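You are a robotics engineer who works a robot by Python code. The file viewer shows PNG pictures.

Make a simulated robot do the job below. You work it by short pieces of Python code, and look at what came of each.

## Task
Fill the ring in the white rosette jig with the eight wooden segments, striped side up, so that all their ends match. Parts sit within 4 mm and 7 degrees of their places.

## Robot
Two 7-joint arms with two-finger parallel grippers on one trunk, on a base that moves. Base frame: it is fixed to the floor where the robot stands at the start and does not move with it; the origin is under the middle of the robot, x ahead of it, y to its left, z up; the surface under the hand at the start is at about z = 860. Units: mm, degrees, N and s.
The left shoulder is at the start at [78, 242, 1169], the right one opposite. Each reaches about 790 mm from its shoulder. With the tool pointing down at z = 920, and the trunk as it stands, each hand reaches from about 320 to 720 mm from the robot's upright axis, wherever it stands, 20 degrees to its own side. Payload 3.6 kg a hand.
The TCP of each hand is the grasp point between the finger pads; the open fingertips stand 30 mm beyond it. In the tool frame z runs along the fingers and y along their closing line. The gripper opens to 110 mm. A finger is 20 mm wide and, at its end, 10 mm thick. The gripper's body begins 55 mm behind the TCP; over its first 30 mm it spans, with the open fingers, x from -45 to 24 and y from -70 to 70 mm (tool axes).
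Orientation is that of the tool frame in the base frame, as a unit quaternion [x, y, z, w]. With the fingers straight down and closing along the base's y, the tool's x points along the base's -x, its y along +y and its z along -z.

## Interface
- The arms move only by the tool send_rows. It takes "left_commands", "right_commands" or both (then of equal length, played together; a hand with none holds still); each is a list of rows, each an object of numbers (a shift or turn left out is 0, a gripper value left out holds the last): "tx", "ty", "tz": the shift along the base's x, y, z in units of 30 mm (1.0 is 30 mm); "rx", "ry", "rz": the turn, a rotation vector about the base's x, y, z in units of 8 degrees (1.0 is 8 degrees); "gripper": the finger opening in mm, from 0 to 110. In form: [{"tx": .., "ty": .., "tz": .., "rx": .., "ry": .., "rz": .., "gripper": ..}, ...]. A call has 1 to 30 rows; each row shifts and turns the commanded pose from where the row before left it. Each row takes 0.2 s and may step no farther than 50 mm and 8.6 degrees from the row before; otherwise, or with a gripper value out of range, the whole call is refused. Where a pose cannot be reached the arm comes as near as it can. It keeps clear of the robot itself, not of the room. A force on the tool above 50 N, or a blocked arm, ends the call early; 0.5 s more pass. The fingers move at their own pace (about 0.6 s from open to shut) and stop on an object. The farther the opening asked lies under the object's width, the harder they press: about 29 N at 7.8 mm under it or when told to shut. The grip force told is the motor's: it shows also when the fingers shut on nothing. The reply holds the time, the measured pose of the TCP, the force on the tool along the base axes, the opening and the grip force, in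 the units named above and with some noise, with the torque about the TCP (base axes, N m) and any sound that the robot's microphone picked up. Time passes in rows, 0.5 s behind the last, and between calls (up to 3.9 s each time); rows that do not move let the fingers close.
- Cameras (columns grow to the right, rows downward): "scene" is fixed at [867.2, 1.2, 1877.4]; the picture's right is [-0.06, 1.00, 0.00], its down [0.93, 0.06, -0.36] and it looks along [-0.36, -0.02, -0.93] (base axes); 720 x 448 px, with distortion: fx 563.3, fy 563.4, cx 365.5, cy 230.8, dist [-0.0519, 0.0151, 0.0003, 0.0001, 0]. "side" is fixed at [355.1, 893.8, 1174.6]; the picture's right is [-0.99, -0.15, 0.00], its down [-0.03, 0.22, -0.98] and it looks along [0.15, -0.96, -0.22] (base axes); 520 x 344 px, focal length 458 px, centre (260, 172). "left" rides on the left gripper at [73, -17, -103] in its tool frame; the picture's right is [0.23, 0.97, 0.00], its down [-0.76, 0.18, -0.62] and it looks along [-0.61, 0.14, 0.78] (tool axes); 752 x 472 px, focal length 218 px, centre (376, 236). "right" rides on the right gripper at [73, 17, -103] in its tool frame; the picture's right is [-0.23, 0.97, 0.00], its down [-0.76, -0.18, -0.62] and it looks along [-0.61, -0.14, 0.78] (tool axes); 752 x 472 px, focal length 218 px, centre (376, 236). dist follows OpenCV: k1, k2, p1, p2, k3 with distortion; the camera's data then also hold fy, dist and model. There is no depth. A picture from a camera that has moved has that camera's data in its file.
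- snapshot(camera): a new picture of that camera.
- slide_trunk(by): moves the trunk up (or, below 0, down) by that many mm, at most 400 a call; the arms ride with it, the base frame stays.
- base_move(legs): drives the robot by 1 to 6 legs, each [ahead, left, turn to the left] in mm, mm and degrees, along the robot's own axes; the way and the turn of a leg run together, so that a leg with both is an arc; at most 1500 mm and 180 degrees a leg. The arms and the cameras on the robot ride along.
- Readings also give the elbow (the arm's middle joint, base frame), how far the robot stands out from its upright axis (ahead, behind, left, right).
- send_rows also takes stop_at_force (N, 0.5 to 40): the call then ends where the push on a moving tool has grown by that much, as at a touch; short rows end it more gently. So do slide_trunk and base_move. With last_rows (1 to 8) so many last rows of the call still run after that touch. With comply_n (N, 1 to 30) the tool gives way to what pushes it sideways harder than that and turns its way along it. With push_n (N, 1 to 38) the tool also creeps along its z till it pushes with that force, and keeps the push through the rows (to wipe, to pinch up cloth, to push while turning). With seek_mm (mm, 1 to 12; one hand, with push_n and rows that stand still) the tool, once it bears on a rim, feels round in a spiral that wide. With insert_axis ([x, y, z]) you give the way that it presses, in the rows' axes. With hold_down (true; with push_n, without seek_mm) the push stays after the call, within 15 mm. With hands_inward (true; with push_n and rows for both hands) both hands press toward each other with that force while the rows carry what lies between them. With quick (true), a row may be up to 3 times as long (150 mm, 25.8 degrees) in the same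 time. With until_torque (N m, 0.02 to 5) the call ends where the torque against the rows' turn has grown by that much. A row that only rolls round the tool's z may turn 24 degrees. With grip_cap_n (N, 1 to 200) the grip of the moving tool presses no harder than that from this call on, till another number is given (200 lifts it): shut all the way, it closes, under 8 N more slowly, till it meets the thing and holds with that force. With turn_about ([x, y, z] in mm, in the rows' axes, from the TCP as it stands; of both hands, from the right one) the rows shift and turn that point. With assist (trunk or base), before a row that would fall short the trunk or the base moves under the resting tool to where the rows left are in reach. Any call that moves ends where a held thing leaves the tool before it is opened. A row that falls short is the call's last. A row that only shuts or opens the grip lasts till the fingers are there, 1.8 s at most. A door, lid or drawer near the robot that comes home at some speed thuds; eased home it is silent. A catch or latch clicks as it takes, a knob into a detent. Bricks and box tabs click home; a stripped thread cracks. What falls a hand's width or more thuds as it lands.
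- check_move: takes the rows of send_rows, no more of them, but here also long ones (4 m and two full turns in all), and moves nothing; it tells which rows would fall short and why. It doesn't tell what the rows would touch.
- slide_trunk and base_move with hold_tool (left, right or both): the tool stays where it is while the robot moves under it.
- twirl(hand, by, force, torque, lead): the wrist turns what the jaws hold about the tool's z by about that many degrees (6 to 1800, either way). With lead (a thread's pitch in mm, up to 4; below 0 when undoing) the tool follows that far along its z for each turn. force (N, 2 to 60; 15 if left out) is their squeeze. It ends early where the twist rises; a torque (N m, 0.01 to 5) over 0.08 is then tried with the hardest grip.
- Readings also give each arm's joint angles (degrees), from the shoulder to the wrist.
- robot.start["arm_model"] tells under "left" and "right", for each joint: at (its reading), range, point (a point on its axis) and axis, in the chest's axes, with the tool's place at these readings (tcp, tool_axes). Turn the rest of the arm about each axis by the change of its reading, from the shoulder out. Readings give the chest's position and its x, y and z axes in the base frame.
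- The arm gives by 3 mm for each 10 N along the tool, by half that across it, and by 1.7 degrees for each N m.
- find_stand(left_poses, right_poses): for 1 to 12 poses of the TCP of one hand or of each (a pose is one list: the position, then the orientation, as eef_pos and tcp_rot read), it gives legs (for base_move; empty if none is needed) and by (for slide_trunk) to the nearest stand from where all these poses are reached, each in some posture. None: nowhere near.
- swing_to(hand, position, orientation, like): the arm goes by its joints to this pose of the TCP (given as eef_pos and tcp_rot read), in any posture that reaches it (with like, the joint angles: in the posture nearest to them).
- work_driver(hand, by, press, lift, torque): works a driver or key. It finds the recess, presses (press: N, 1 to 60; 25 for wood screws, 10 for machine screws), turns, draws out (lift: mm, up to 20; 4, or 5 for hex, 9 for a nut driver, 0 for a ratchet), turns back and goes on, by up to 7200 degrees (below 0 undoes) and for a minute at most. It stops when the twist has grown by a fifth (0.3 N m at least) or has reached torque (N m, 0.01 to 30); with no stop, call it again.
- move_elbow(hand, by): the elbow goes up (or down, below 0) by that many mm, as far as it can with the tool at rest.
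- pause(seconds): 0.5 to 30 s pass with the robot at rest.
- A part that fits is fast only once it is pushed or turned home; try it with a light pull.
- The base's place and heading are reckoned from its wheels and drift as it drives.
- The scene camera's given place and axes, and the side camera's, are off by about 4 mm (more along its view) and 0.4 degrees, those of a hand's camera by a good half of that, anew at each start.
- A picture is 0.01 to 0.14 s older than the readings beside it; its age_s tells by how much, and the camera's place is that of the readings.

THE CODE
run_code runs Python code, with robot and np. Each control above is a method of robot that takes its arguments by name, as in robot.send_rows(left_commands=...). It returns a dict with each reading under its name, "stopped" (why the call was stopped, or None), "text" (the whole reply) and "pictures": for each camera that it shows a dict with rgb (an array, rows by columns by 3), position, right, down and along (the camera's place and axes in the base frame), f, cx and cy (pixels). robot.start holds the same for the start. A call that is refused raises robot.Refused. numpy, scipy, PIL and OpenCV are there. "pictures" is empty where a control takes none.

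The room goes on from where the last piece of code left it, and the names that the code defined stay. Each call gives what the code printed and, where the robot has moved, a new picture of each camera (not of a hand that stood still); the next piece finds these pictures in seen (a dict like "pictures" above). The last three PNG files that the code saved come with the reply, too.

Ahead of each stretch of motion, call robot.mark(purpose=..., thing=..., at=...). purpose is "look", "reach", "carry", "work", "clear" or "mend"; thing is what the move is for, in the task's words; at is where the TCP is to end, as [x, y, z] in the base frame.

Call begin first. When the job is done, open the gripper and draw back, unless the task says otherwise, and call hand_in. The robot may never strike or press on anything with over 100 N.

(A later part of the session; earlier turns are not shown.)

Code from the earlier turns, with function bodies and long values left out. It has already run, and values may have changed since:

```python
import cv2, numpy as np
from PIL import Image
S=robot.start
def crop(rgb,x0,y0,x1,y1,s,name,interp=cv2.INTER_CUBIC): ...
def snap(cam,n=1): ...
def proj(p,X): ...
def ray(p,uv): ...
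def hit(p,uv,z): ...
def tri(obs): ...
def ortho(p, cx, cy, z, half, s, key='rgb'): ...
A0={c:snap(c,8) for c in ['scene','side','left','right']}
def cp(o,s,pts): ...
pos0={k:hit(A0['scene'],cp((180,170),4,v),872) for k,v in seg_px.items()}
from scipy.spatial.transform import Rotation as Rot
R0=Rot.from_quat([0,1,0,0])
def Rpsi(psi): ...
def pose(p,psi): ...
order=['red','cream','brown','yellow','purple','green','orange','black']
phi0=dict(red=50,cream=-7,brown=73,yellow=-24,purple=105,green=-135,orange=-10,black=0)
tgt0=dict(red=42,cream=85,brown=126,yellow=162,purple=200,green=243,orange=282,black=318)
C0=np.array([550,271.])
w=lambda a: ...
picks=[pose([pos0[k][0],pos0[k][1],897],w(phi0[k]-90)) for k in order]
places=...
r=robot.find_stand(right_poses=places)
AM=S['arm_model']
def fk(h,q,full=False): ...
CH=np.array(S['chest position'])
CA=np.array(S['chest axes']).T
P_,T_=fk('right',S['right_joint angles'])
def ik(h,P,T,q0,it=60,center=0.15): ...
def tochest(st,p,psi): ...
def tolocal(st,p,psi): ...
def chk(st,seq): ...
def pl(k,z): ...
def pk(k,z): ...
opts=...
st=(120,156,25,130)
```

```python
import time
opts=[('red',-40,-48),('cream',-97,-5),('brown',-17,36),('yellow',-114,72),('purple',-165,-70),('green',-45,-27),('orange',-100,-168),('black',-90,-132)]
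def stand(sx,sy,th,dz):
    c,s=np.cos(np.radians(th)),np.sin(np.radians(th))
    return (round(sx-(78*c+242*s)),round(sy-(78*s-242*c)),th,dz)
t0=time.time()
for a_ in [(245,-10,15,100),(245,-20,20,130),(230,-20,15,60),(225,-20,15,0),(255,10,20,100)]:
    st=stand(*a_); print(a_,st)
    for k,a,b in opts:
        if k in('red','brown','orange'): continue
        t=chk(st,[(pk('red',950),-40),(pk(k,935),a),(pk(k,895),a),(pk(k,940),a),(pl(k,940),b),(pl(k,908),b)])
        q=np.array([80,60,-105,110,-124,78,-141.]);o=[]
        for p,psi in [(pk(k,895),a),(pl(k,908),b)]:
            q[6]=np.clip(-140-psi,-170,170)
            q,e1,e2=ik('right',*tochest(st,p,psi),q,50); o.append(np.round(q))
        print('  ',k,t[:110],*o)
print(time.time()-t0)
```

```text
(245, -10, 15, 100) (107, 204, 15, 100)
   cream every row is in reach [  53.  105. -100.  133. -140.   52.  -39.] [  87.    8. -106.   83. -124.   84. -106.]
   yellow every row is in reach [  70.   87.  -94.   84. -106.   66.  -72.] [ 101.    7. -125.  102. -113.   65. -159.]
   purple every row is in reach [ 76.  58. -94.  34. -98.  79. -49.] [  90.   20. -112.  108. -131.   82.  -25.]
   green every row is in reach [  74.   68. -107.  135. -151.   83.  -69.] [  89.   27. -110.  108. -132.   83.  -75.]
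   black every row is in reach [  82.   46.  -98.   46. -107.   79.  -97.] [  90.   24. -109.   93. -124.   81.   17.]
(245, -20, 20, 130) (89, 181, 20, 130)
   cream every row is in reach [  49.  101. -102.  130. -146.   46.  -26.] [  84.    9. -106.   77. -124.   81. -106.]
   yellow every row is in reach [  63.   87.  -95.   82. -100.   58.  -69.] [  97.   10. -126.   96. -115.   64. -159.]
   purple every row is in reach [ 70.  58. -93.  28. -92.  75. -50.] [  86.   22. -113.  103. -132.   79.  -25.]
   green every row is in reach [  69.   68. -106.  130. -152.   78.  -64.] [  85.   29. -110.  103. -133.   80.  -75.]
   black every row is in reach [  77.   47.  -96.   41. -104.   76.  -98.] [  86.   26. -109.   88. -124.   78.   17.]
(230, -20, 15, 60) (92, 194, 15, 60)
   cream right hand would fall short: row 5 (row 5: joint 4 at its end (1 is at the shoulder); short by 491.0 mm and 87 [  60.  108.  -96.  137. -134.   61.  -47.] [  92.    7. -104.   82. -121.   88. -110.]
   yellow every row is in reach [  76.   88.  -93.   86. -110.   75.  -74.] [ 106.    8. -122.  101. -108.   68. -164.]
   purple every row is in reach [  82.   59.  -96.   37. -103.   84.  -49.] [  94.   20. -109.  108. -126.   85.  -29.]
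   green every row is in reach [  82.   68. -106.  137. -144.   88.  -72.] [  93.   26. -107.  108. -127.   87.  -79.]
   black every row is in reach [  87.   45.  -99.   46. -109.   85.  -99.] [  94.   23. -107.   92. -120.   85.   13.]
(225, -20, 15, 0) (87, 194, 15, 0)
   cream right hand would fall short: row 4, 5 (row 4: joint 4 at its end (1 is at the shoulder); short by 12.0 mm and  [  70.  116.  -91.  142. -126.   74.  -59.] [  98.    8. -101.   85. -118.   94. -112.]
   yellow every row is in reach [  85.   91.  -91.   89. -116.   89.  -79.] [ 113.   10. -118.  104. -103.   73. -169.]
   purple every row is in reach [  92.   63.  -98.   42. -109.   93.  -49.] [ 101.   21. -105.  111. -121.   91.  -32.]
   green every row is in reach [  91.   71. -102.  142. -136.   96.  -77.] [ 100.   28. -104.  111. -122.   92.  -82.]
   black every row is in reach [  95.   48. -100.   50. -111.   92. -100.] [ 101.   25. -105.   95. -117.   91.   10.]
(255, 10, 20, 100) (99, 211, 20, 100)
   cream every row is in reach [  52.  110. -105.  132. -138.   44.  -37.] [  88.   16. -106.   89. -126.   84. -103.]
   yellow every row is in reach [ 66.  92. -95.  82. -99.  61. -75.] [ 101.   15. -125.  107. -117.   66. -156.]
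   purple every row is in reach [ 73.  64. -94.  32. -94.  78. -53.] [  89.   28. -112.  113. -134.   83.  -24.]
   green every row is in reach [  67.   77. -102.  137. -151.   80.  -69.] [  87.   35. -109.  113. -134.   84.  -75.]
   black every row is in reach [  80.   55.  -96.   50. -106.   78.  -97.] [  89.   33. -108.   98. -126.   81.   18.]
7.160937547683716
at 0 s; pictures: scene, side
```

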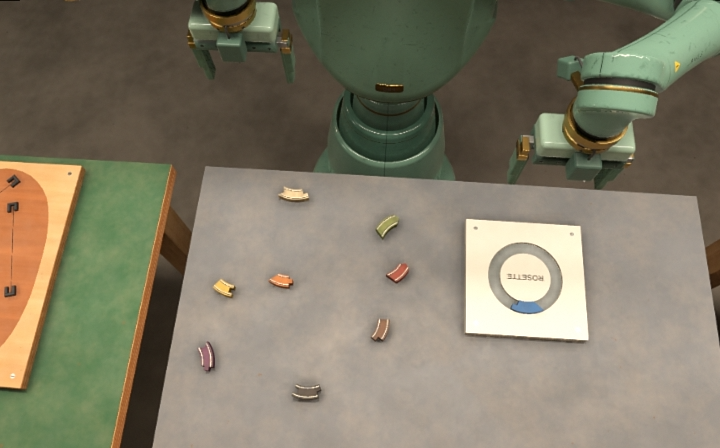

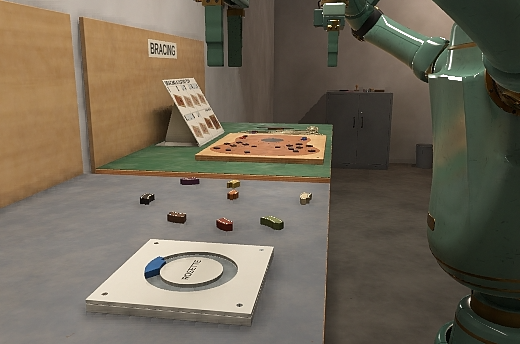

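```python
A0['scene']=snap('scene',24)
robot.mark(purpose='reach',thing='wooden segments and rosette jig',at=[498,99,1316])
r=robot.slide_trunk(by=110); print(r['text'])
ch=np.array(r['chest position']); ca=np.array(r['chest axes']).T
sh=ch+ca@np.array([19.3,-241.7,0.2]); print('shoulder',sh)
b0=np.array(r['robot x, y, heading'][:2])
th=np.radians(18); Rz=np.array([[np.cos(th),-np.sin(th)],[np.sin(th),np.cos(th)]])
d=np.array([245,-18])-Rz@(sh[:2]-b0)-b0
V=np.array([[np.sin(th),-(1-np.cos(th))],[1-np.cos(th),np.sin(th)]])/th
leg=np.linalg.solve(V,d); print(d,leg)
if abs(sh[0]-78)<25:
    r=robot.base_move(legs=[[float(leg[0]),float(leg[1]),18]]); print(r['text'])
```

```text
time_s: 1.9
left_eef_pos: [502.4, 235.2, 1314.7]
left_tcp_rot: [-0.001, 1.0, 0.0, 0.001]
left_ft_force: [-0.6, 0.3, -0.3]
left_torque: [0.01, 0.0, 0.02]
left_finger_gap: 109.8
left_gripper_force: 0.0
left_joint angles: [133.4, 34.1, -111.4, 76.6, 163.1, -123.5, 82.0]
left_elbow: [265.9, 392.7, 1442.3]
right_eef_pos: [354.5, -210.4, 1314.8]
right_tcp_rot: [0.0, 1.0, -0.001, 0.0]
right_ft_force: [0.2, -0.5, -0.2]
right_torque: [0.02, 0.01, 0.02]
right_finger_gap: 109.8
right_gripper_force: 0.1
right_joint angles: [132.5, 48.4, -92.1, 112.6, -103.7, 131.1, -159.7]
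right_elbow: [227.4, -456.1, 1418.4]
trunk travel left (down, up): [-395.0, 368.0]
robot x, y, heading: [1.8, 1.3, 0.0]
stands out: [553.0, 270.0, 470.0, 519.0]
chest position: [29.0, -0.7, 1280.5]
chest axes: [[0.997, 0.0, -0.0775], [0.0, 1.0, 0.0], [0.0775, 0.0, 0.997]]
shoulder [  48.26 -242.4  1279.2 ]
[123.71 198.12] [153.81 177.05]
at 2 s; pictures: scene, right, left, side
```

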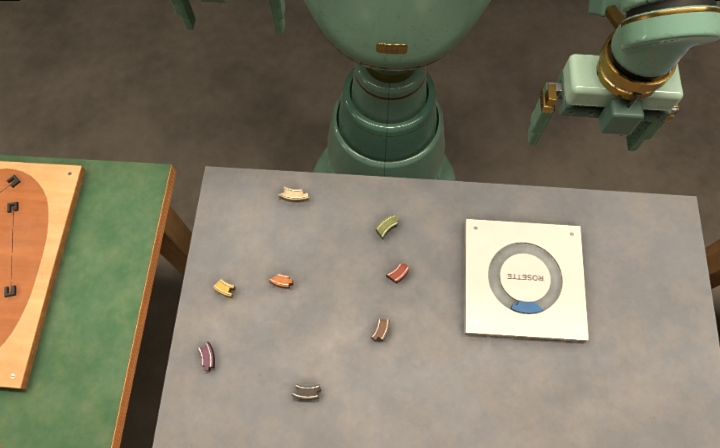

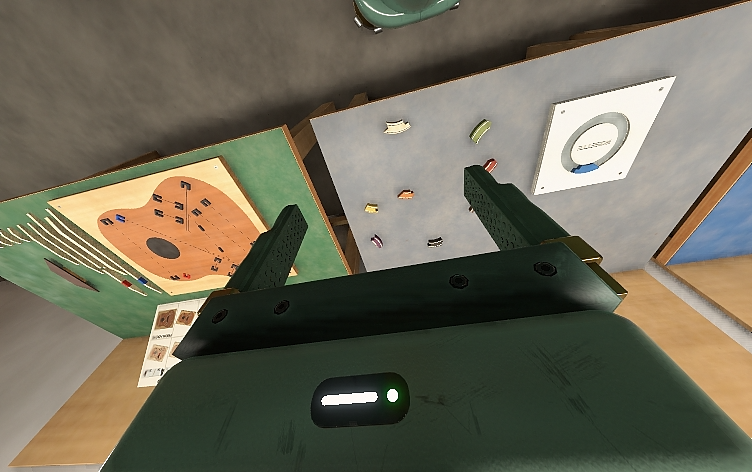

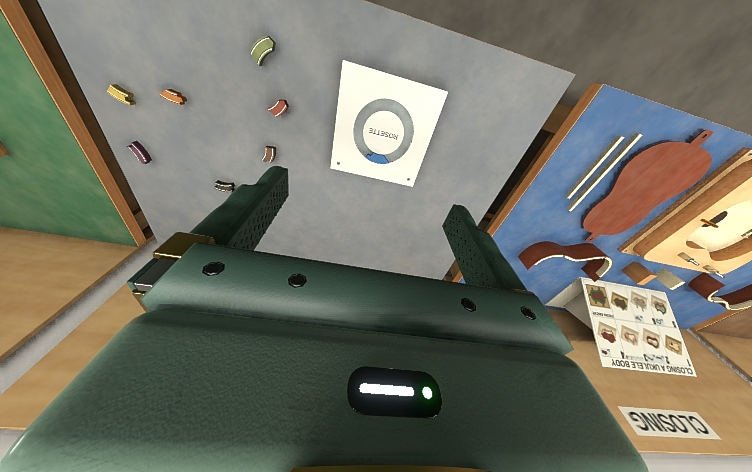

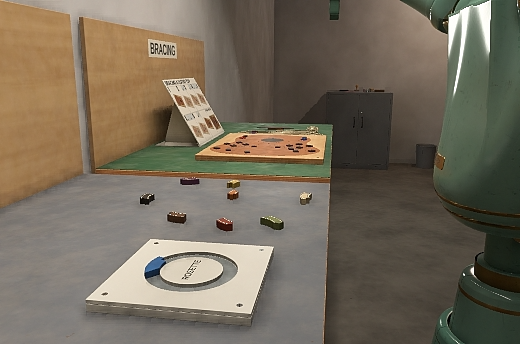

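```python
A1={c:snap(c,4) for c in ['left','right']}
S1=r
def chk(st,seq):
    p=np.array(S1['right_eef_pos']);ps=0;rows=[]
    for P1,psi in seq:
        P1,psi=tolocal(st,P1,psi); d=(P1-p)/30
        rows.append(dict(tx=d[0],ty=d[1],tz=d[2],rz=(psi-ps)/8)); p=P1;ps=psi
    try: return robot.check_move(right_commands=rows)['text']
    except robot.Refused as e: return 'REF '+str(e)
for st in [(125.5,199.4,18,0),(135,195,18,0),(115,205,18,0)]:
  print(st)
  for k,a,b in opts:
    via=[([570,60,940],(a+b)/2)] if k=='cream' else []
    print('  ',k,chk(st,[(pk('red',950),-40),(pk(k,935),a),(pk(k,895),a),(pk(k,930),a)]+via+[(pl(k,940),b),(pl(k,908),b)])[:150])
```

```text
(125.5, 199.4, 18, 0)
   red every row is in reach
   cream every row is in reach
   brown every row is in reach
   yellow every row is in reach
   purple every row is in reach
   green every row is in reach
   orange every row is in reach
   black every row is in reach
(135, 195, 18, 0)
   red every row is in reach
   cream every row is in reach
   brown every row is in reach
   yellow every row is in reach
   purple every row is in reach
   green every row is in reach
   orange every row is in reach
   black every row is in reach
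(115, 205, 18, 0)
   red every row is in reach
   cream every row is in reach
   brown every row is in reach
   yellow every row is in reach
   purple every row is in reach
   green every row is in reach
   orange every row is in reach
   black every row is in reach
at 2 s; pictures: scene, side
```

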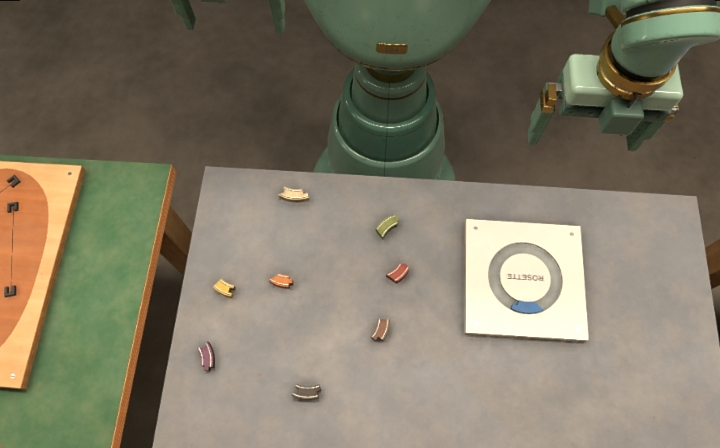

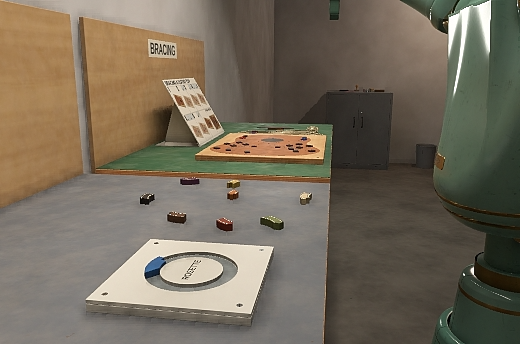

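```python
robot.mark(purpose='reach',thing='wooden segments and rosette jig',at=[526,107,1315])
r=robot.base_move(legs=[[154,177,18]]); print(r['text'])
A2={c:snap(c,4) for c in ['left','right']}
print({k:v for k,v in A2['right'].items() if k not in('rgb','rgbf')})
```

```text
time_s: 4.4
left_eef_pos: [516.4, 578.1, 1314.7]
left_tcp_rot: [-0.164, 0.986, 0.001, 0.001]
left_ft_force: [-0.1, 0.2, -0.4]
left_torque: [0.03, 0.0, -0.05]
left_finger_gap: 109.8
left_gripper_force: 0.2
left_joint angles: [133.3, 34.2, -111.3, 76.7, 163.0, -123.5, 82.0]
left_elbow: [241.6, 653.0, 1444.5]
right_eef_pos: [519.8, 109.3, 1315.8]
right_tcp_rot: [-0.163, 0.987, 0.0, 0.0]
right_ft_force: [0.2, 0.4, 0.2]
right_torque: [0.02, 0.0, 0.0]
right_finger_gap: 109.8
right_gripper_force: 0.0
right_joint angles: [132.6, 48.3, -92.1, 112.4, -103.7, 131.1, -159.7]
right_elbow: [479.8, -162.5, 1423.4]
trunk travel left (down, up): [-394.0, 369.0]
robot x, y, heading: [120.8, 196.7, 18.5]
stands out: [551.0, 311.0, 469.0, 520.0]
chest position: [142.6, 203.0, 1281.6]
chest axes: [[0.9443, 0.3202, -0.0762], [-0.3211, 0.947, 0.001], [0.0724, 0.0235, 0.9971]]
{'position': array([ 445.9,  103. , 1417. ]), 'right': array([-0.1,  1. ,  0. ]), 'down': array([0.78, 0.08, 0.62]), 'along': array([ 0.62,  0.06, -0.78]), 'f': 218.5, 'cx': 376.0, 'cy': 236.0, 'age_s': 0.093, 'read': {'stopped': None, 'text': 'taken', 'taken': ''}}
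at 4 s; pictures: scene, right, left, side
```

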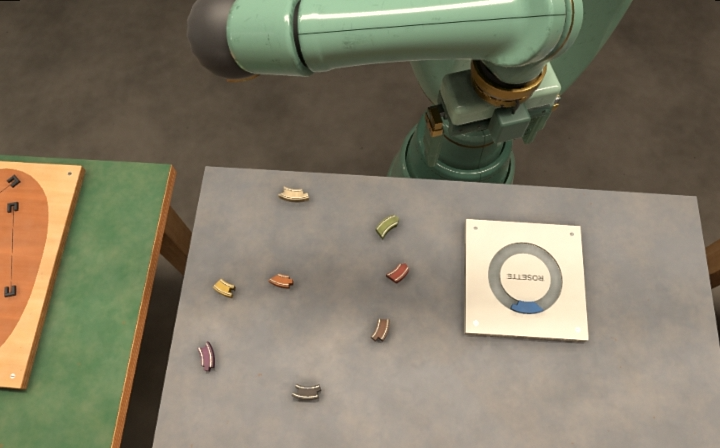

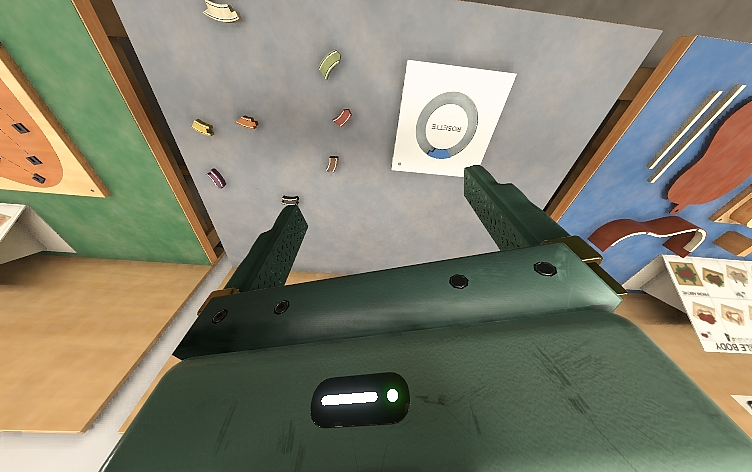

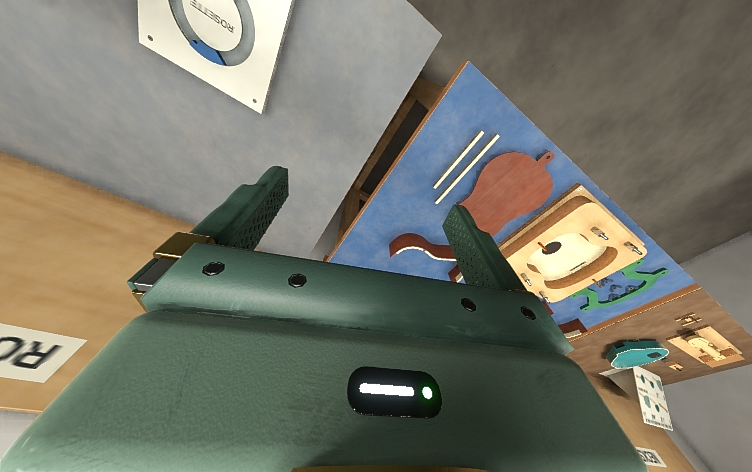

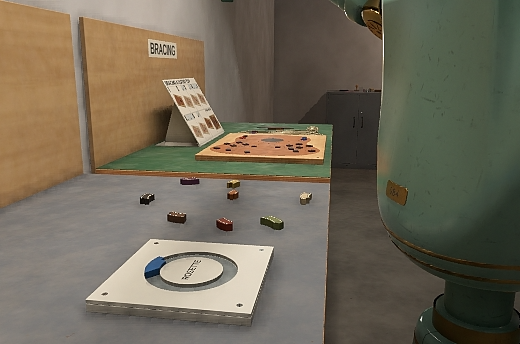

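```python
np.set_printoptions(suppress=True,precision=4,linewidth=170)
for i in range(4):
    p=robot.snapshot(camera='right')['pictures']['right']; print(p['position'],p['right'],p['along'])
for rr,pp in [(S,S['pictures']),(S1,A1),(r,A2)]:
    for h in ['right','left']:
        T=Rot.from_quat(rr[h+'_tcp_rot']).as_matrix(); p=pp[h]
        print(h,T.T@(p['position']-rr[h+'_eef_pos']),T.T@p['right'],T.T@p['along'])
print(r['pictures'].keys())
# canonical views of the segments (outer arc down)
def canon(p,c,phi,z,hw=36,hh=22,s=6,key='rgb'):
    a=np.radians(phi); er=np.array([np.cos(a),np.sin(a)]); et=np.array([-np.sin(a),np.cos(a)])
    gu=(np.arange(int(2*hw*s))+.5)/s-hw; gv=(np.arange(int(2*hh*s))+.5)/s-hh
    XY=np.array(c[:2])+gv[:,None,None]*er+gu[None,:,None]*et
    uv=proj(p,np.concatenate([XY,np.full(XY.shape[:2]+(1,),float(z))],-1)).astype(np.float32)
    return cv2.remap(p[key],uv[...,0],uv[...,1],cv2.INTER_LANCZOS4)
ts=[canon(A0['scene'],C0+[57,0],0,884)]+[canon(A0['scene'],pos0[k],phi0[k],872) for k in order]
Image.fromarray(np.vstack([np.hstack(ts[i:i+3]) for i in (0,3,6)])).save('a.png')
```

```text
[ 445.9  103.  1417. ] [-0.0972  0.9952  0.0002] [ 0.6217  0.0609 -0.7809]
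[ 445.9  103.  1417. ] [-0.0972  0.9952  0.0002] [ 0.6217  0.0609 -0.7809]
[ 445.9  103.  1417. ] [-0.0972  0.9952  0.0002] [ 0.6217  0.0609 -0.7809]
[ 445.9  103.  1417. ] [-0.0972  0.9952  0.0002] [ 0.6217  0.0609 -0.7809]
right [  71.9   17.1 -101.2] [-0.2272  0.9738 -0.0003] [-0.6069 -0.1413  0.7822]
left [  72.3351  -17.4554 -102.4   ] [ 0.2263  0.9741 -0.0018] [-0.6065  0.1423  0.7823]
right [  70.6      18.3954 -102.337 ] [-0.2274  0.9738 -0.0009] [-0.6071 -0.1409  0.782 ]
left [  72.1275  -15.5556 -101.9444] [ 0.2263  0.9741 -0.0015] [-0.6056  0.142   0.783 ]
right [  72.0016   17.7952 -101.2   ] [-0.2279  0.9736 -0.0002] [-0.6083 -0.1422  0.7809]
left [  71.9271  -15.8314 -103.492 ] [0.226  0.9741 0.0012] [-0.6053  0.1395  0.7836]
dict_keys([])
at 4 s; pictures: a.png
```

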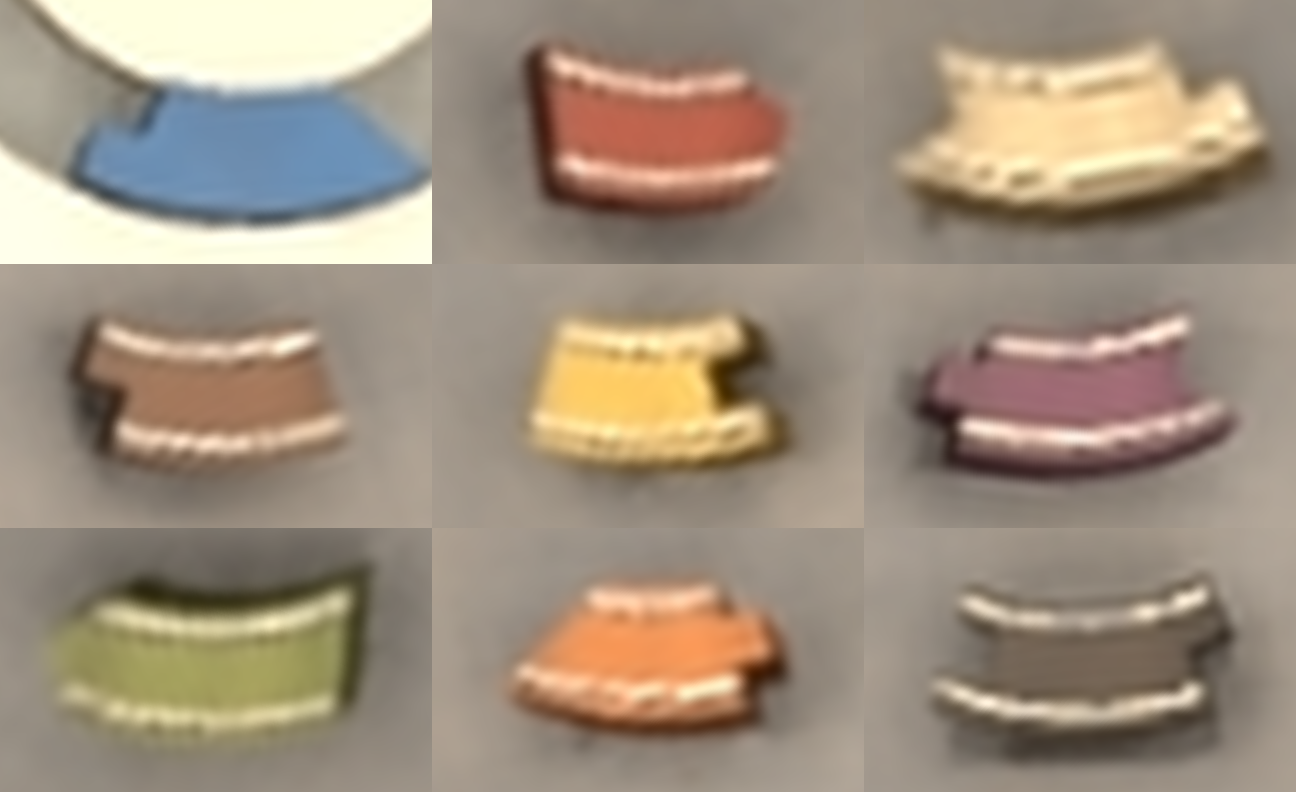

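```python
import copy
G=dict(ri=48.,ro=68.,Ri=47.,Ro=69.,h=13.,dep=5.,slant=4.,vee=3.2,step=3.5,tab=3.2,tw=4.0,gap=0.6,so=3.2,sw=2.0,sk=0.6)
ENDS=dict(blue=(('step',-1),('slant',1)),red=(('slant',1),('vee',1)),cream=(('vee',1),('step',1)),brown=(('step',1),('flat',1)),
 yellow=(('flat',1),('tab',-1)),purple=(('tab',-1),('vee',-1)),green=(('vee',-1),('slant',-1)),orange=(('slant',-1),('tab',1)),black=(('tab',1),('step',-1)))
def prof(end,side,g,ri,ro):
    # (r, offset in mm at mid radius), inner to outer; side=+1 for the anticlockwise end
    t,s=end; rm=(ri+ro)/2; hw=(ro-ri)/2
    if t=='flat': return [(ri,0),(ro,0)]
    A=g[t]*s
    if t=='slant': return [(r,A*(r-rm)/10) for r in np.linspace(ri,ro,5)]
    if t=='vee': return [(r,A*(1-2*abs(r-rm)/10)) for r in np.linspace(ri,ro,5)]
    if t=='step':
        m=rm+g['gap']*s*side; return [(ri,-A),(m-1e-3,-A),(m+1e-3,A),(ro,A)]
    w_=g['tw']-g['gap']*s*side
    return [(ri,-A),(rm-w_-1e-3,-A),(rm-w_,A),(rm+w_,A),(rm+w_+1e-3,-A),(ro,-A)]
def segpolys(k,x,y,phi,span,g):
    # x,y: middle of the segment; phi: outward direction; span in degrees
    ri,ro=(g.get('bi',g['Ri']),g.get('bo',g['Ro'])) if k=='blue' else (g['ri'],g['ro']); rm=(ri+ro)/2
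    a=np.radians(phi); c=np.array([x-rm*np.cos(a),y-rm*np.sin(a)]); hs=np.radians(span)/2
    e0=np.array(prof(ENDS[k][0],-1,g,ri,ro),float); e1=np.array(prof(ENDS[k][1],1,g,ri,ro),float)
    e0[:,1]=a-hs+e0[:,1]/rm; e1[:,1]=a+hs+e1[:,1]/rm
    arc=lambda r,t0,t1:np.stack([np.full(13,r),np.linspace(t0,t1,13)],1)
    xy=lambda P:c+P[:,:1]*np.stack([np.cos(P[:,1]),np.sin(P[:,1])],1)
    out=xy(np.vstack([e0,arc(ro,e0[-1,1],e1[-1,1])[1:-1],e1[::-1],arc(ri,e1[0,1],e0[0,1])[1:-1]]))
    st=[]
    if k!='blue':
        for kind,hw in (('k',g['sw']/2+g['sk']),('w',g['sw']/2)):
            for rc in (ri+g['so'],ro-g['so']):
                t0=np.interp(rc,e0[:,0],e0[:,1])+g.get('se',0.8)/rc; t1=np.interp(rc,e1[:,0],e1[:,1])-g.get('se',0.8)/rc
                st.append((kind,xy(np.vstack([arc(rc+hw,t0,t1),arc(rc-hw,t1,t0)]))))
    return out,st
def at(P,z): return np.c_[P,np.full(len(P),float(z))]
def sides(P,z0,z1,name,cam):
    Q=np.roll(P,-1,0); e=Q-P; n=np.c_[e[:,1],-e[:,0]]; n/=np.linalg.norm(n,axis=1)[:,None]+1e-9
    v=cam[:2]-(P+Q)/2; o=[]
    for i in np.where((v*n).sum(1)>0)[0]:
        o.append((np.linalg.norm(v[i]),([np.array([[*P[i],z0],[*Q[i],z0],[*Q[i],z1],[*P[i],z1]])],name,n[i])))
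    return o
srt=lambda L:[b for a,b in sorted(L,key=lambda t:-t[0])]
def tops(k,out,st,z): return [([at(out,z)],k+'_top',None)]+[([at(s,z)],k+'_'+kind,None) for kind,s in st]
def draw_seg(p,k,x,y,phi,span,z,g):
    out,st=segpolys(k,x,y,phi,span,g)
    return srt(sides(out,z-g['h'],z,k+'_side',p['position']))+tops(k,out,st,z)
def basis(p,prims,roi,ss=6):
    x0,y0,x1,y1=roi; W,H=x1-x0,y1-y0
    lab=np.zeros((H*ss,W*ss),np.uint16); names=['bg']; grp=[0]; nn=[(0,0)]; sd=set()
    for polys,name,n in prims:
        if name not in names: names.append(name)
        grp.append(names.index(name)); nn.append((0,0) if n is None else n)
        if n is not None: sd.add(grp[-1])
        cv2.fillPoly(lab,[np.round(np.clip((proj(p,P)-[x0,y0]+0.5)*ss-0.5,-2e4,2e4)*16).astype(np.int32) for P in polys],len(grp)-1,cv2.LINE_8,4)
    L=lab.reshape(H,ss,W,ss).transpose(0,2,1,3).reshape(H*W,ss*ss)
    grp=np.array(grp); nn=np.array(nn,np.float32); sd=sorted(sd)
    M=np.zeros((len(grp),len(names)+2*len(sd)),np.float32); M[np.arange(len(grp)),grp]=1
    for j,gi in enumerate(sd): M[grp==gi,len(names)+2*j:len(names)+2*j+2]=nn[grp==gi]
    import scipy.sparse as sp
    A=sp.csr_matrix((np.full(L.size,1/ss/ss,np.float32),L.ravel().astype(np.int32),np.arange(0,L.size+1,ss*ss)),shape=(H*W,len(grp)))
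    return (A@M).reshape(H,W,-1),names
def psf(B,s1,k,s2=1.3):
    b=cv2.GaussianBlur(B,(5,5),max(s1,0.2))
    return b*(1+k)-k*cv2.GaussianBlur(b,(0,0),s2)
class View:
    def __init__(s,p,drawf,v,mask=None,pad=5,ss=6,roif=None):
        s.p=p;s.drawf=drawf;s.ss=ss
        polys=[proj(p,P) for P in (roif if roif is not None else [P for pr in drawf(p,v) for P in pr[0]])]
        m=np.zeros(p['rgb'].shape[:2],np.uint8)
        for P in polys: cv2.fillPoly(m,[np.round(P).astype(np.int32)],1)
        m=cv2.dilate(m,cv2.getStructuringElement(cv2.MORPH_ELLIPSE,(2*pad+1,2*pad+1)))
        ys,xs=np.where(m); s.roi=(max(xs.min()-3,0),max(ys.min()-3,0),min(xs.max()+4,m.shape[1]),min(ys.max()+4,m.shape[0]))
        if mask is not None: m[mask]=0
        x0,y0,x1,y1=s.roi; s.m=m[y0:y1,x0:x1]>0; s.I=p['rgbf'][y0:y1,x0:x1]
        s.gy,s.gx=np.meshgrid(np.linspace(-1,1,y1-y0,dtype=np.float32),np.linspace(-1,1,x1-x0,dtype=np.float32),indexing='ij')
        s.pre='S' if 'dist' in p else 'H'
    def res(s,v):
        B,names=basis(s.p,s.drawf(s.p,v),s.roi,s.ss); ex=[]
        for nm in ('bg','plate','floor'):
            if nm in names:
                b=B[...,names.index(nm)]; ex+=[b*s.gx,b*s.gy,b*cv2.GaussianBlur(1-b,(0,0),4)]
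                if 'plate' in names: ex+=[b*s.gx**2,b*s.gy**2,b*s.gx*s.gy]
        B=psf(np.dstack([B]+ex),v[s.pre+'s'],v[s.pre+'k'])
        A=B[s.m].astype(np.float64); c=np.linalg.solve(A.T@A+0.02*np.eye(A.shape[1]),A.T@s.I[s.m])
        s.B=B;s.c=c;s.names=names
        return (A@c-s.I[s.m]).ravel()
    def show(s,v,sc=5):
        s.res(v); M=s.B@s.c; M[~s.m]=s.I[~s.m]*0.5; D=128+1.5*(M-s.I); D[~s.m]=100
        return cv2.resize(np.clip(np.hstack([s.I,M,D]),0,255).astype(np.uint8),None,fx=sc,fy=sc,interpolation=cv2.INTER_CUBIC)
def fit(views,v,free,it=6,prior={},step=0.25):
    v=dict(v); f=lambda v:np.concatenate([w_.res(v) for w_ in views])
    cost=lambda r,v:np.sum(2*15**2*(np.sqrt(1+(r/15)**2)-1))+sum((40*(v[k]-m)/sg)**2 for k,(m,sg) in prior.items())
    r=f(v)
    for n in range(it):
        Jm=[]
        for k in free:
            h=0.05 if k in('Ss','Sk','Hs','Hk') else step*(2 if ('phi' in k or 'span' in k) else 1)
            Jm.append((f({**v,k:v[k]+h})-f({**v,k:v[k]-h}))/(2*h))
        Jm=np.array(Jm).T; wt=1/np.sqrt(1+(r/15)**2); H=Jm.T@(Jm*wt[:,None])+1e-3*np.eye(len(free)); b=-Jm.T@(wt*r)
        for k,(m,sg) in prior.items():
            i=free.index(k); H[i,i]+=(40/sg)**2; b[i]+=(40/sg)**2*(m-v[k])
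        d=np.linalg.solve(H,b); best=(cost(r,v),v,r,0)
        for al in (0.5,1,2,4):
            v2={**v,**{k:v[k]+al*d[i] for i,k in enumerate(free)}}; r2=f(v2); c=cost(r2,v2)
            if c<best[0]: best=(c,v2,r2,al)
        _,v,r,al=best
        if al*np.abs(d).max()<0.02: break
    v['rms']=float(np.sqrt(np.mean(r**2))); return v
def sheet(ims,name,cols=1):
    H=max(i.shape[0] for i in ims);W=max(i.shape[1] for i in ims)
    ims=[np.pad(i,((0,H-i.shape[0]),(0,W-i.shape[1]),(0,0))) for i in ims]
    while len(ims)%cols: ims.append(ims[0]*0)
    Image.fromarray(np.vstack([np.hstack(ims[i:i+cols]) for i in range(0,len(ims),cols)])).save(name)
def one(k): return lambda p,v:draw_seg(p,k,v['x'],v['y'],v['phi'],v['span'],v['z'],v)
G.update(Ss=0.6,Sk=0.3,Hs=0.45,Hk=0.6)
span0=dict(red=36,cream=45,brown=36,yellow=33,purple=42,green=44,orange=35,black=40)
SC={};ims=[];t0=time.time()
for k in order:
    v=dict(G,x=pos0[k][0],y=pos0[k][1],phi=phi0[k],span=span0[k],z=872)
    for rep in range(2):
        vw=View(A0['scene'],one(k),v,pad=4,ss=14); v=fit([vw],v,['x','y','phi','span'],8,step=0.5)
    SC[k]=v; print(k,[round(v[a],2) for a in('x','y','phi','span','rms')]); ims.append(vw.show(v,5))
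sheet(ims,'a.png',2); print(time.time()-t0)
```

```text
red [np.float64(555.76), np.float64(43.53), np.float64(47.19), np.float64(35.25), 15.41]
cream [np.float64(409.08), np.float64(-169.54), np.float64(-1.87), np.float64(45.32), 13.45]
brown [np.float64(663.77), np.float64(17.23), np.float64(74.39), np.float64(38.34), 15.19]
yellow [np.float64(604.07), np.float64(-279.37), np.float64(-26.04), np.float64(31.05), 13.18]
purple [np.float64(732.5), np.float64(-290.09), np.float64(107.43), np.float64(41.55), 15.92]
green [np.float64(460.34), np.float64(16.02), np.float64(-135.73), np.float64(45.17), 11.07]
orange [np.float64(584.59), np.float64(-172.87), np.float64(-10.3), np.float64(33.18), 13.52]
black [np.float64(782.59), np.float64(-105.17), np.float64(3.63), np.float64(38.78), 19.03]
2.390471935272217
at 4 s; pictures: a.png
```

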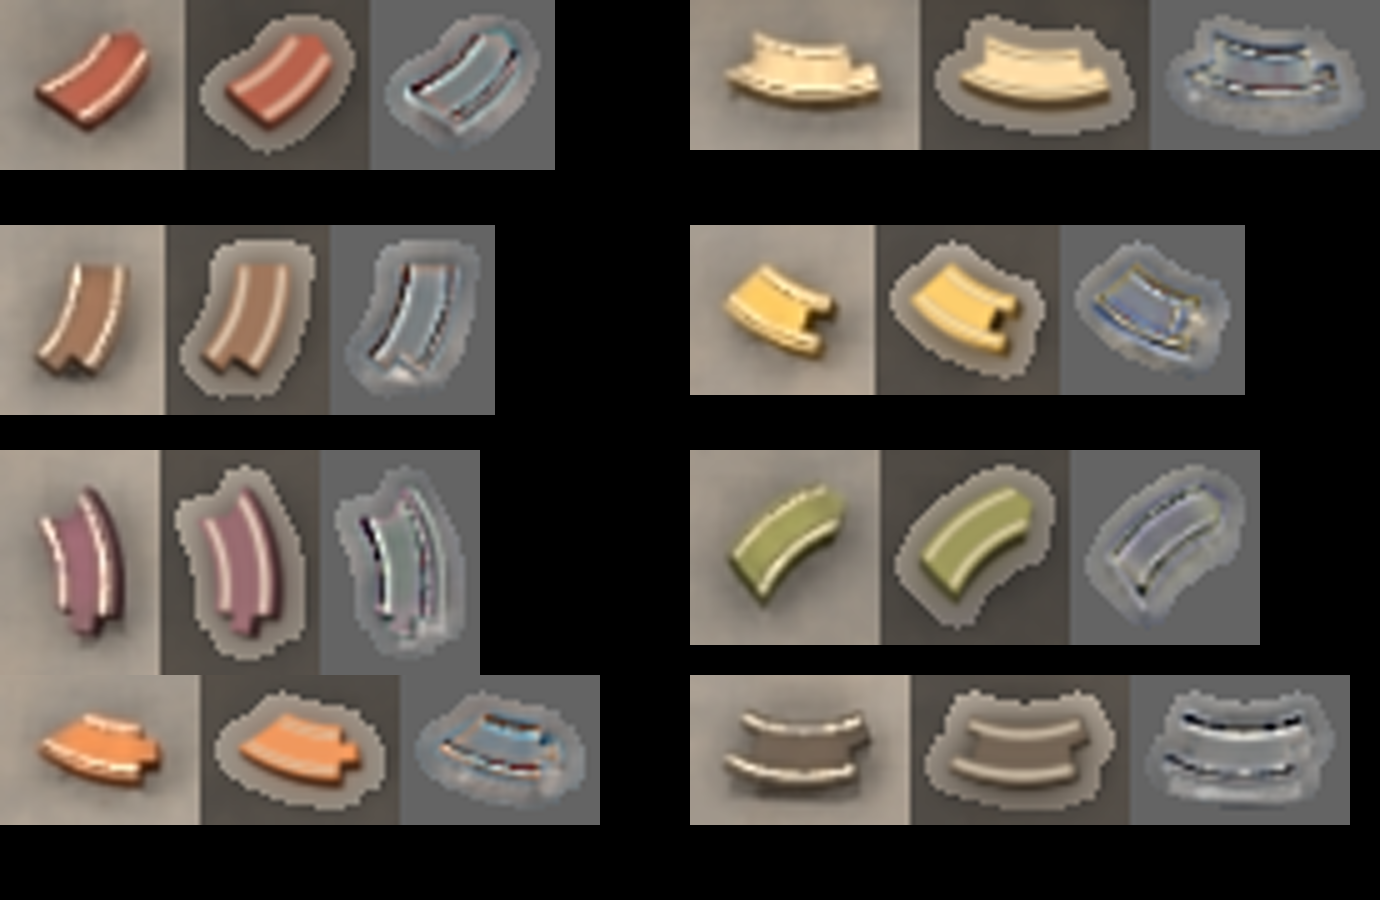

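```python
def circ(c,R,n=72): t=np.arange(n)*2*np.pi/n; return np.array(c)+R*np.c_[np.cos(t),np.sin(t)]
def ringxy(v,k):
    a=np.radians(v[k+'_phi']); rm=(v['Ri']+v['Ro'])/2+v.get(k+'_dr',0)
    return v['jx']+rm*np.cos(a),v['jy']+rm*np.sin(a),v[k+'_phi']+v.get(k+'_dphi',0)
def draw_jig(p,v,placed=(),held=None):
    c=(v['jx'],v['jy']); zt=v['jz']; zf=zt-v['dep']; cam=p['position']
    O=circ(c,v['Ro']);I=circ(c,v['Ri']); big=circ(c,v['Ro']+25)
    pr=[([at(circ(c,v['Ro']+10),zf)],'floor',None)]
    pcs={k:segpolys(k,*ringxy(v,k),v[k+'_span'],v) for k in ('blue',)+tuple(placed)}
    zz={k:(zt+v['bh'] if k=='blue' else zf+v['h']+v.get(k+'_dz',0)) for k in pcs}
    pr+=srt(sides(O[::-1],zf,zt,'wallo',cam))+srt(sides(I,zf,zt,'walli',cam))
    pr+=srt([s for k in pcs for s in sides(pcs[k][0],zf,zt,k+'_side',cam)])
    pr+=[([at(big,zt),at(O,zt)],'plate',None),([at(I,zt)],'isle',None)]
    pr+=srt([s for k in pcs for s in sides(pcs[k][0],zt,zz[k],k+'_side',cam)])
    for k in pcs: pr+=tops(k,*pcs[k],zz[k])
    if held: pr+=draw_seg(p,held,v['x'],v['y'],v['phi'],v[held+'_span'],v['z'],v)
    return pr
def ringroi(v,a0=0,a1=360,m=3):
    t=np.radians(np.linspace(a0,a1,60)); u=np.c_[np.cos(t),np.sin(t)]; c=np.array([v['jx'],v['jy']])
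    P=np.vstack([c+(v['Ro']+m)*u,c+(v['Ri']-m)*u[::-1]]); return [at(P,v['jz']),at(P,v['jz']+7)]
def named(k,zk='z'): return lambda p,v:draw_seg(p,k,v[k+'_x'],v[k+'_y'],v[k+'_phi'],v[k+'_span'],v[zk],v)
def pv(v,ks): print({k:round(float(v[k]),2) for k in list(ks)+['rms']})
v=dict(G,z=872,se=0.8)
for k in order:
    for a in ('x','y','phi','span'): v[k+'_'+a]=SC[k][a]
sv={k:View(A0['scene'],named(k),v,pad=4,ss=14) for k in order}
gl=['ri','ro','h','slant','vee','step','tab','tw','so','Ss','Sk']
for rep in range(3):
    v=fit(list(sv.values()),v,gl,3,step=0.4)
    for k in order: v=fit([sv[k]],v,[k+'_'+a for a in ('x','y','phi','span')],4,step=0.4)
pv(v,gl)
for k in order: pv(v,[k+'_'+a for a in ('x','y','phi','span')])
VS=v; print('sum',sum(v[k+'_span'] for k in order))
sheet([sv[k].show(v,5) for k in order],'a.png',2)
ims=[]
for nm,p,c in [('scene',A0['scene'],hit(A0['scene'],[525,277.5],878)),('left',A0['left'],hit(A0['left'],[385,147],878)),('right2',A2['right'],hit(A2['right'],[447,127],878))]:
    u=dict(VS,jx=c[0],jy=c[1],jz=878,bh=5,blue_phi=0,blue_span=44)
    for rep in range(2):
        vw=View(p,draw_jig,u,pad=3,ss=8,roif=ringroi(u)); fr=['jx','jy','Ri','Ro','blue_phi','blue_span']; u=fit([vw],u,fr,6,step=0.5)
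    pv(u,fr); ims.append(vw.show(u,4))
    if nm=='scene': JS=u
    if nm=='right2': JR=u
sheet(ims,'b.png')
```

```text
{'ri': 47.08, 'ro': 68.32, 'h': 13.07, 'slant': 5.05, 'vee': 3.02, 'step': 3.81, 'tab': 3.27, 'tw': 4.43, 'so': 3.07, 'Ss': 0.58, 'Sk': -0.21, 'rms': 11.67}
{'red_x': 555.51, 'red_y': 43.33, 'red_phi': 47.46, 'red_span': 36.44, 'rms': 11.67}
{'cream_x': 408.69, 'cream_y': -169.41, 'cream_phi': -1.63, 'cream_span': 44.98, 'rms': 11.67}
{'brown_x': 663.8, 'brown_y': 17.0, 'brown_phi': 73.68, 'brown_span': 38.64, 'rms': 11.67}
{'yellow_x': 604.15, 'yellow_y': -279.44, 'yellow_phi': -26.12, 'yellow_span': 31.44, 'rms': 11.67}
{'purple_x': 732.55, 'purple_y': -290.58, 'purple_phi': 107.42, 'purple_span': 41.56, 'rms': 11.67}
{'green_x': 460.04, 'green_y': 15.93, 'green_phi': -135.99, 'green_span': 46.41, 'rms': 11.67}
{'orange_x': 583.99, 'orange_y': -172.58, 'orange_phi': -10.44, 'orange_span': 32.66, 'rms': 11.67}
{'black_x': 782.13, 'black_y': -105.67, 'black_phi': 2.77, 'black_span': 40.78, 'rms': 11.67}
sum 312.9097599677414
{'jx': 552.29, 'jy': 277.46, 'Ri': 47.25, 'Ro': 69.08, 'blue_phi': -1.01, 'blue_span': 41.85, 'rms': 6.74}
{'jx': 550.62, 'jy': 266.06, 'Ri': 46.79, 'Ro': 68.69, 'blue_phi': -0.51, 'blue_span': 42.58, 'rms': 10.16}
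{'jx': 546.82, 'jy': 271.86, 'Ri': 46.95, 'Ro': 68.78, 'blue_phi': -0.51, 'blue_span': 42.11, 'rms': 11.77}
at 4 s; pictures: a.png, b.png
```

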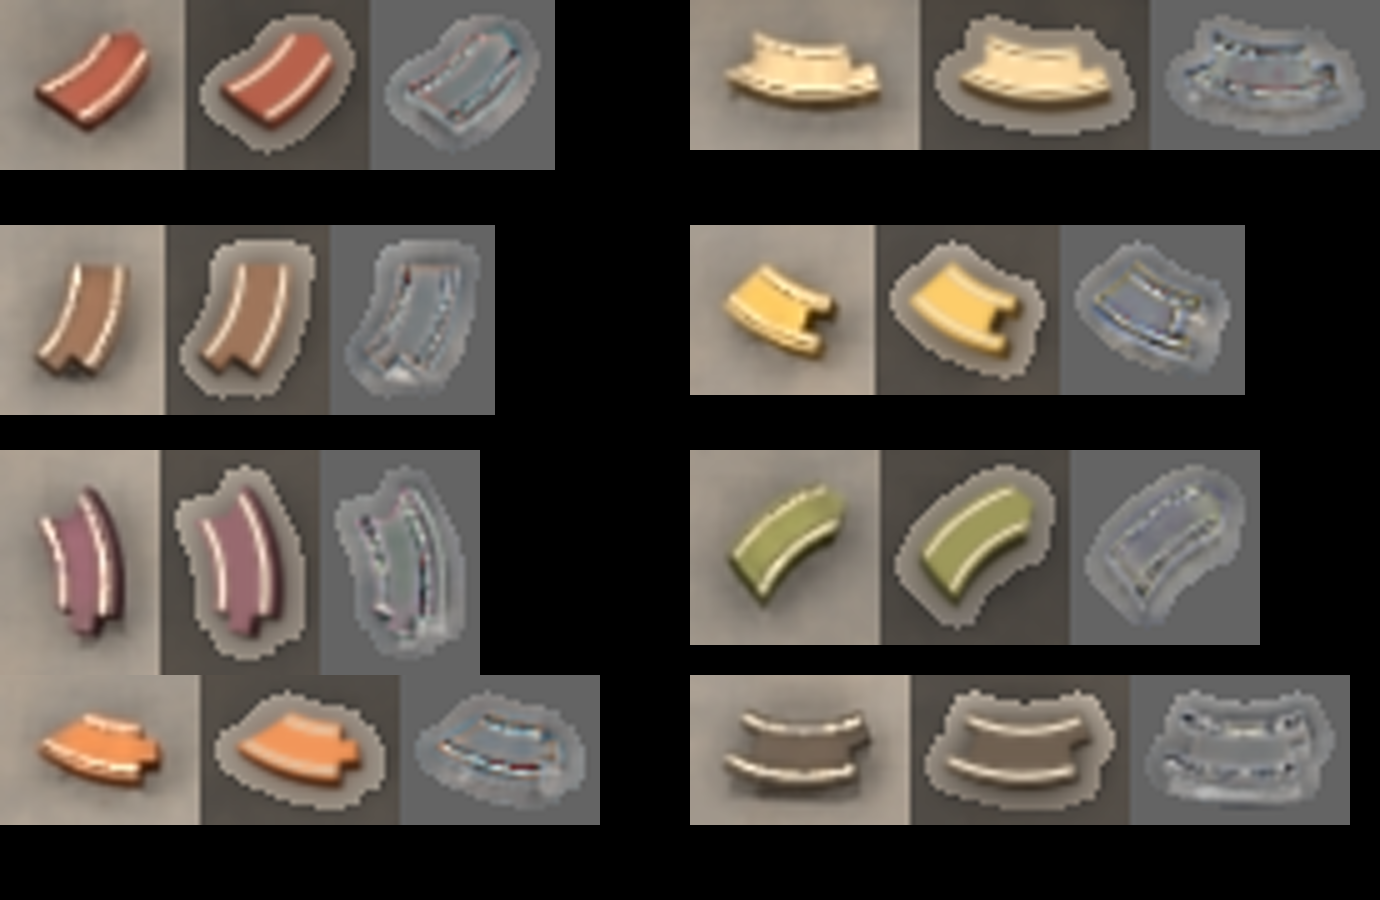

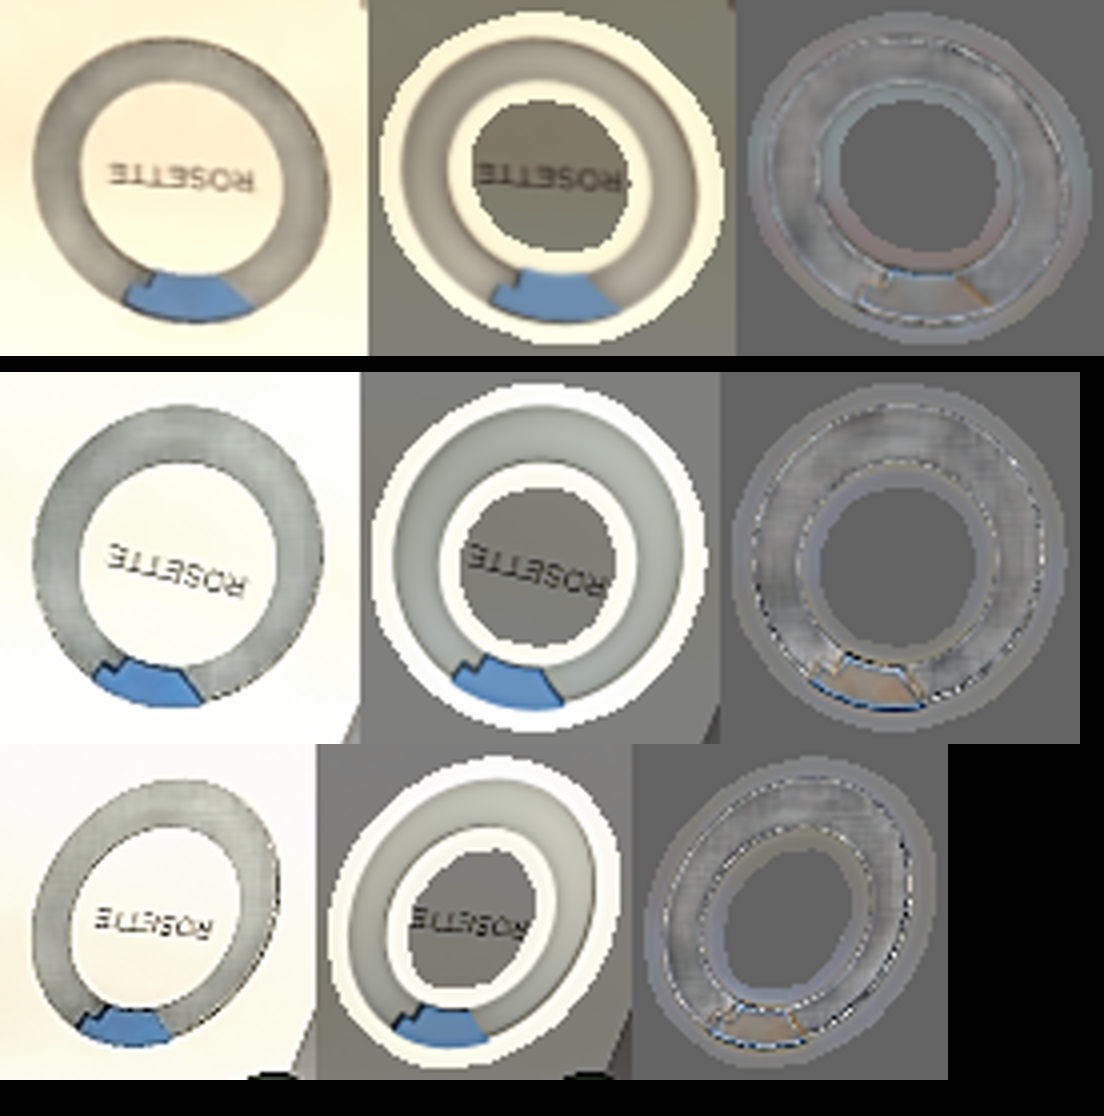

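```python
VR=dict(VS,z=873);ims=[]
for k in order:
    VR[k+'_x']-=5;VR[k+'_y']-=5
    fr=[k+'_'+a for a in('x','y','phi')]
    for rep in range(2):
        vw=View(A2['right'],named(k),VR,pad=4,ss=12); VR=fit([vw],VR,fr,8,step=0.8)
    print(k,np.round([VR[a] for a in fr],1),np.round([VR[a]-VS[a] for a in fr],1),round(VR['rms'],1)); ims.append(vw.show(VR,4))
sheet(ims,'a.png',2)
# motion helpers
LOG=[]
cur=dict(p=np.array(r['right_eef_pos'],float),psi=18.8,grip=110.)
def rows_from(ps,psis,grips):
    out=[]
    for i in range(1,len(ps)):
        d=(ps[i]-ps[i-1])/30; row=dict(tx=float(d[0]),ty=float(d[1]),tz=float(d[2]),rz=float((psis[i]-psis[i-1])/8))
        if grips is not None: row['gripper']=float(grips[i])
        out.append(row)
    return out
def bez(P,t):
    P=[np.array(a,float)[None] for a in P]; t=t[:,None]
    while len(P)>1: P=[(1-t)*a+t*b for a,b in zip(P[:-1],P[1:])]
    return P[0]
def trap(n,ra=0.25):
    t=(np.arange(n)+0.5)/n; vv=np.minimum(1,np.minimum(t,1-t)/ra); return np.r_[0,np.cumsum(vv)]/vv.sum()
def plan(p1,psi1,ctrl=(),vmax=42):
    C=bez([cur['p'],*ctrl,p1],np.linspace(0,1,400)); s=np.r_[0,np.cumsum(np.linalg.norm(np.diff(C,axis=0),axis=1))]
    for n in range(2,31):
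        u=trap(n); ps=np.stack([np.interp(u*s[-1],s,C[:,j]) for j in range(3)],1); psis=cur['psi']+(psi1-cur['psi'])*u
        if np.linalg.norm(np.diff(ps,axis=0),axis=1).max()<=vmax and np.abs(np.diff(psis)).max()<=8.3: break
    return ps,psis
CAMT=np.array([72.,17.2,-101.3])
_r=np.array([-0.2272,0.9738,-0.0003]);_a=np.array([-0.6069,-0.1413,0.7822]); RCT=Rot.from_matrix(np.c_[_r,np.cross(_a,_r),_a]).as_matrix()
def toolpose(p):
    T=Rot.from_matrix(np.c_[p['right'],p['down'],p['along']]@RCT.T); e=(T*R0.inv()).as_euler('zyx',degrees=True)
    return p['position']-T.as_matrix()@CAMT,e[0],e[[2,1]]
def send(rows,**kw):
    r=robot.send_rows(right_commands=rows,**kw)
    for row in rows:
        cur['p']=cur['p']+30*np.array([row.get(a,0) for a in('tx','ty','tz')]); cur['psi']+=8*row.get('rz',0); cur['grip']=row.get('gripper',cur['grip'])
    p=snap('right',4); tp,psi,tilt=toolpose(p); p['r']={k:v for k,v in r.items() if k!='pictures'}; p['cmd']=copy.deepcopy(cur); LOG.append(p)
    print('stopped',r['stopped'],'| cmd',np.round(cur['p'],2),round(cur['psi'],2),'| read',r['right_eef_pos'],'| cam',np.round(tp,2),round(psi,2),np.round(tilt,2))
    print('  F',r['right_ft_force'],'T',r['right_torque'],'gap',r['right_finger_gap'],'gf',r['right_gripper_force'],'q',r['right_joint angles'],'chest',r['chest position'],
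          {k:v for k,v in r.items() if k not in S})
    return p
print(toolpose(A2['right']),cur)
```

```text
red [551.7  38.5  48.3] [-3.8 -4.8  0.8] 15.7
cream [ 406.6 -175.6   -0.4] [-2.1 -6.2  1.2] 27.0
brown [660.8  12.   73.7] [-3. -5. -0.] 17.0
yellow [ 602.8 -284.9  -25.3] [-1.3 -5.5  0.8] 20.5
purple [ 730.8 -295.3  107.6] [-1.7 -4.7  0.2] 22.9
green [ 456.9   10.5 -136.2] [-3.2 -5.4 -0.2] 20.0
orange [ 581.4 -177.7  -11.2] [-2.5 -5.2 -0.8] 17.6
black [ 779.4 -109.9    3.3] [-2.7 -4.2  0.6] 39.2
(array([ 519.8181,  109.8143, 1315.8506]), np.float64(18.710999702959363), array([ 0.0046, -0.1165])) {'p': array([ 519.8,  109.3, 1315.8]), 'psi': 18.8, 'grip': 110.0}
at 4 s; pictures: a.png
```

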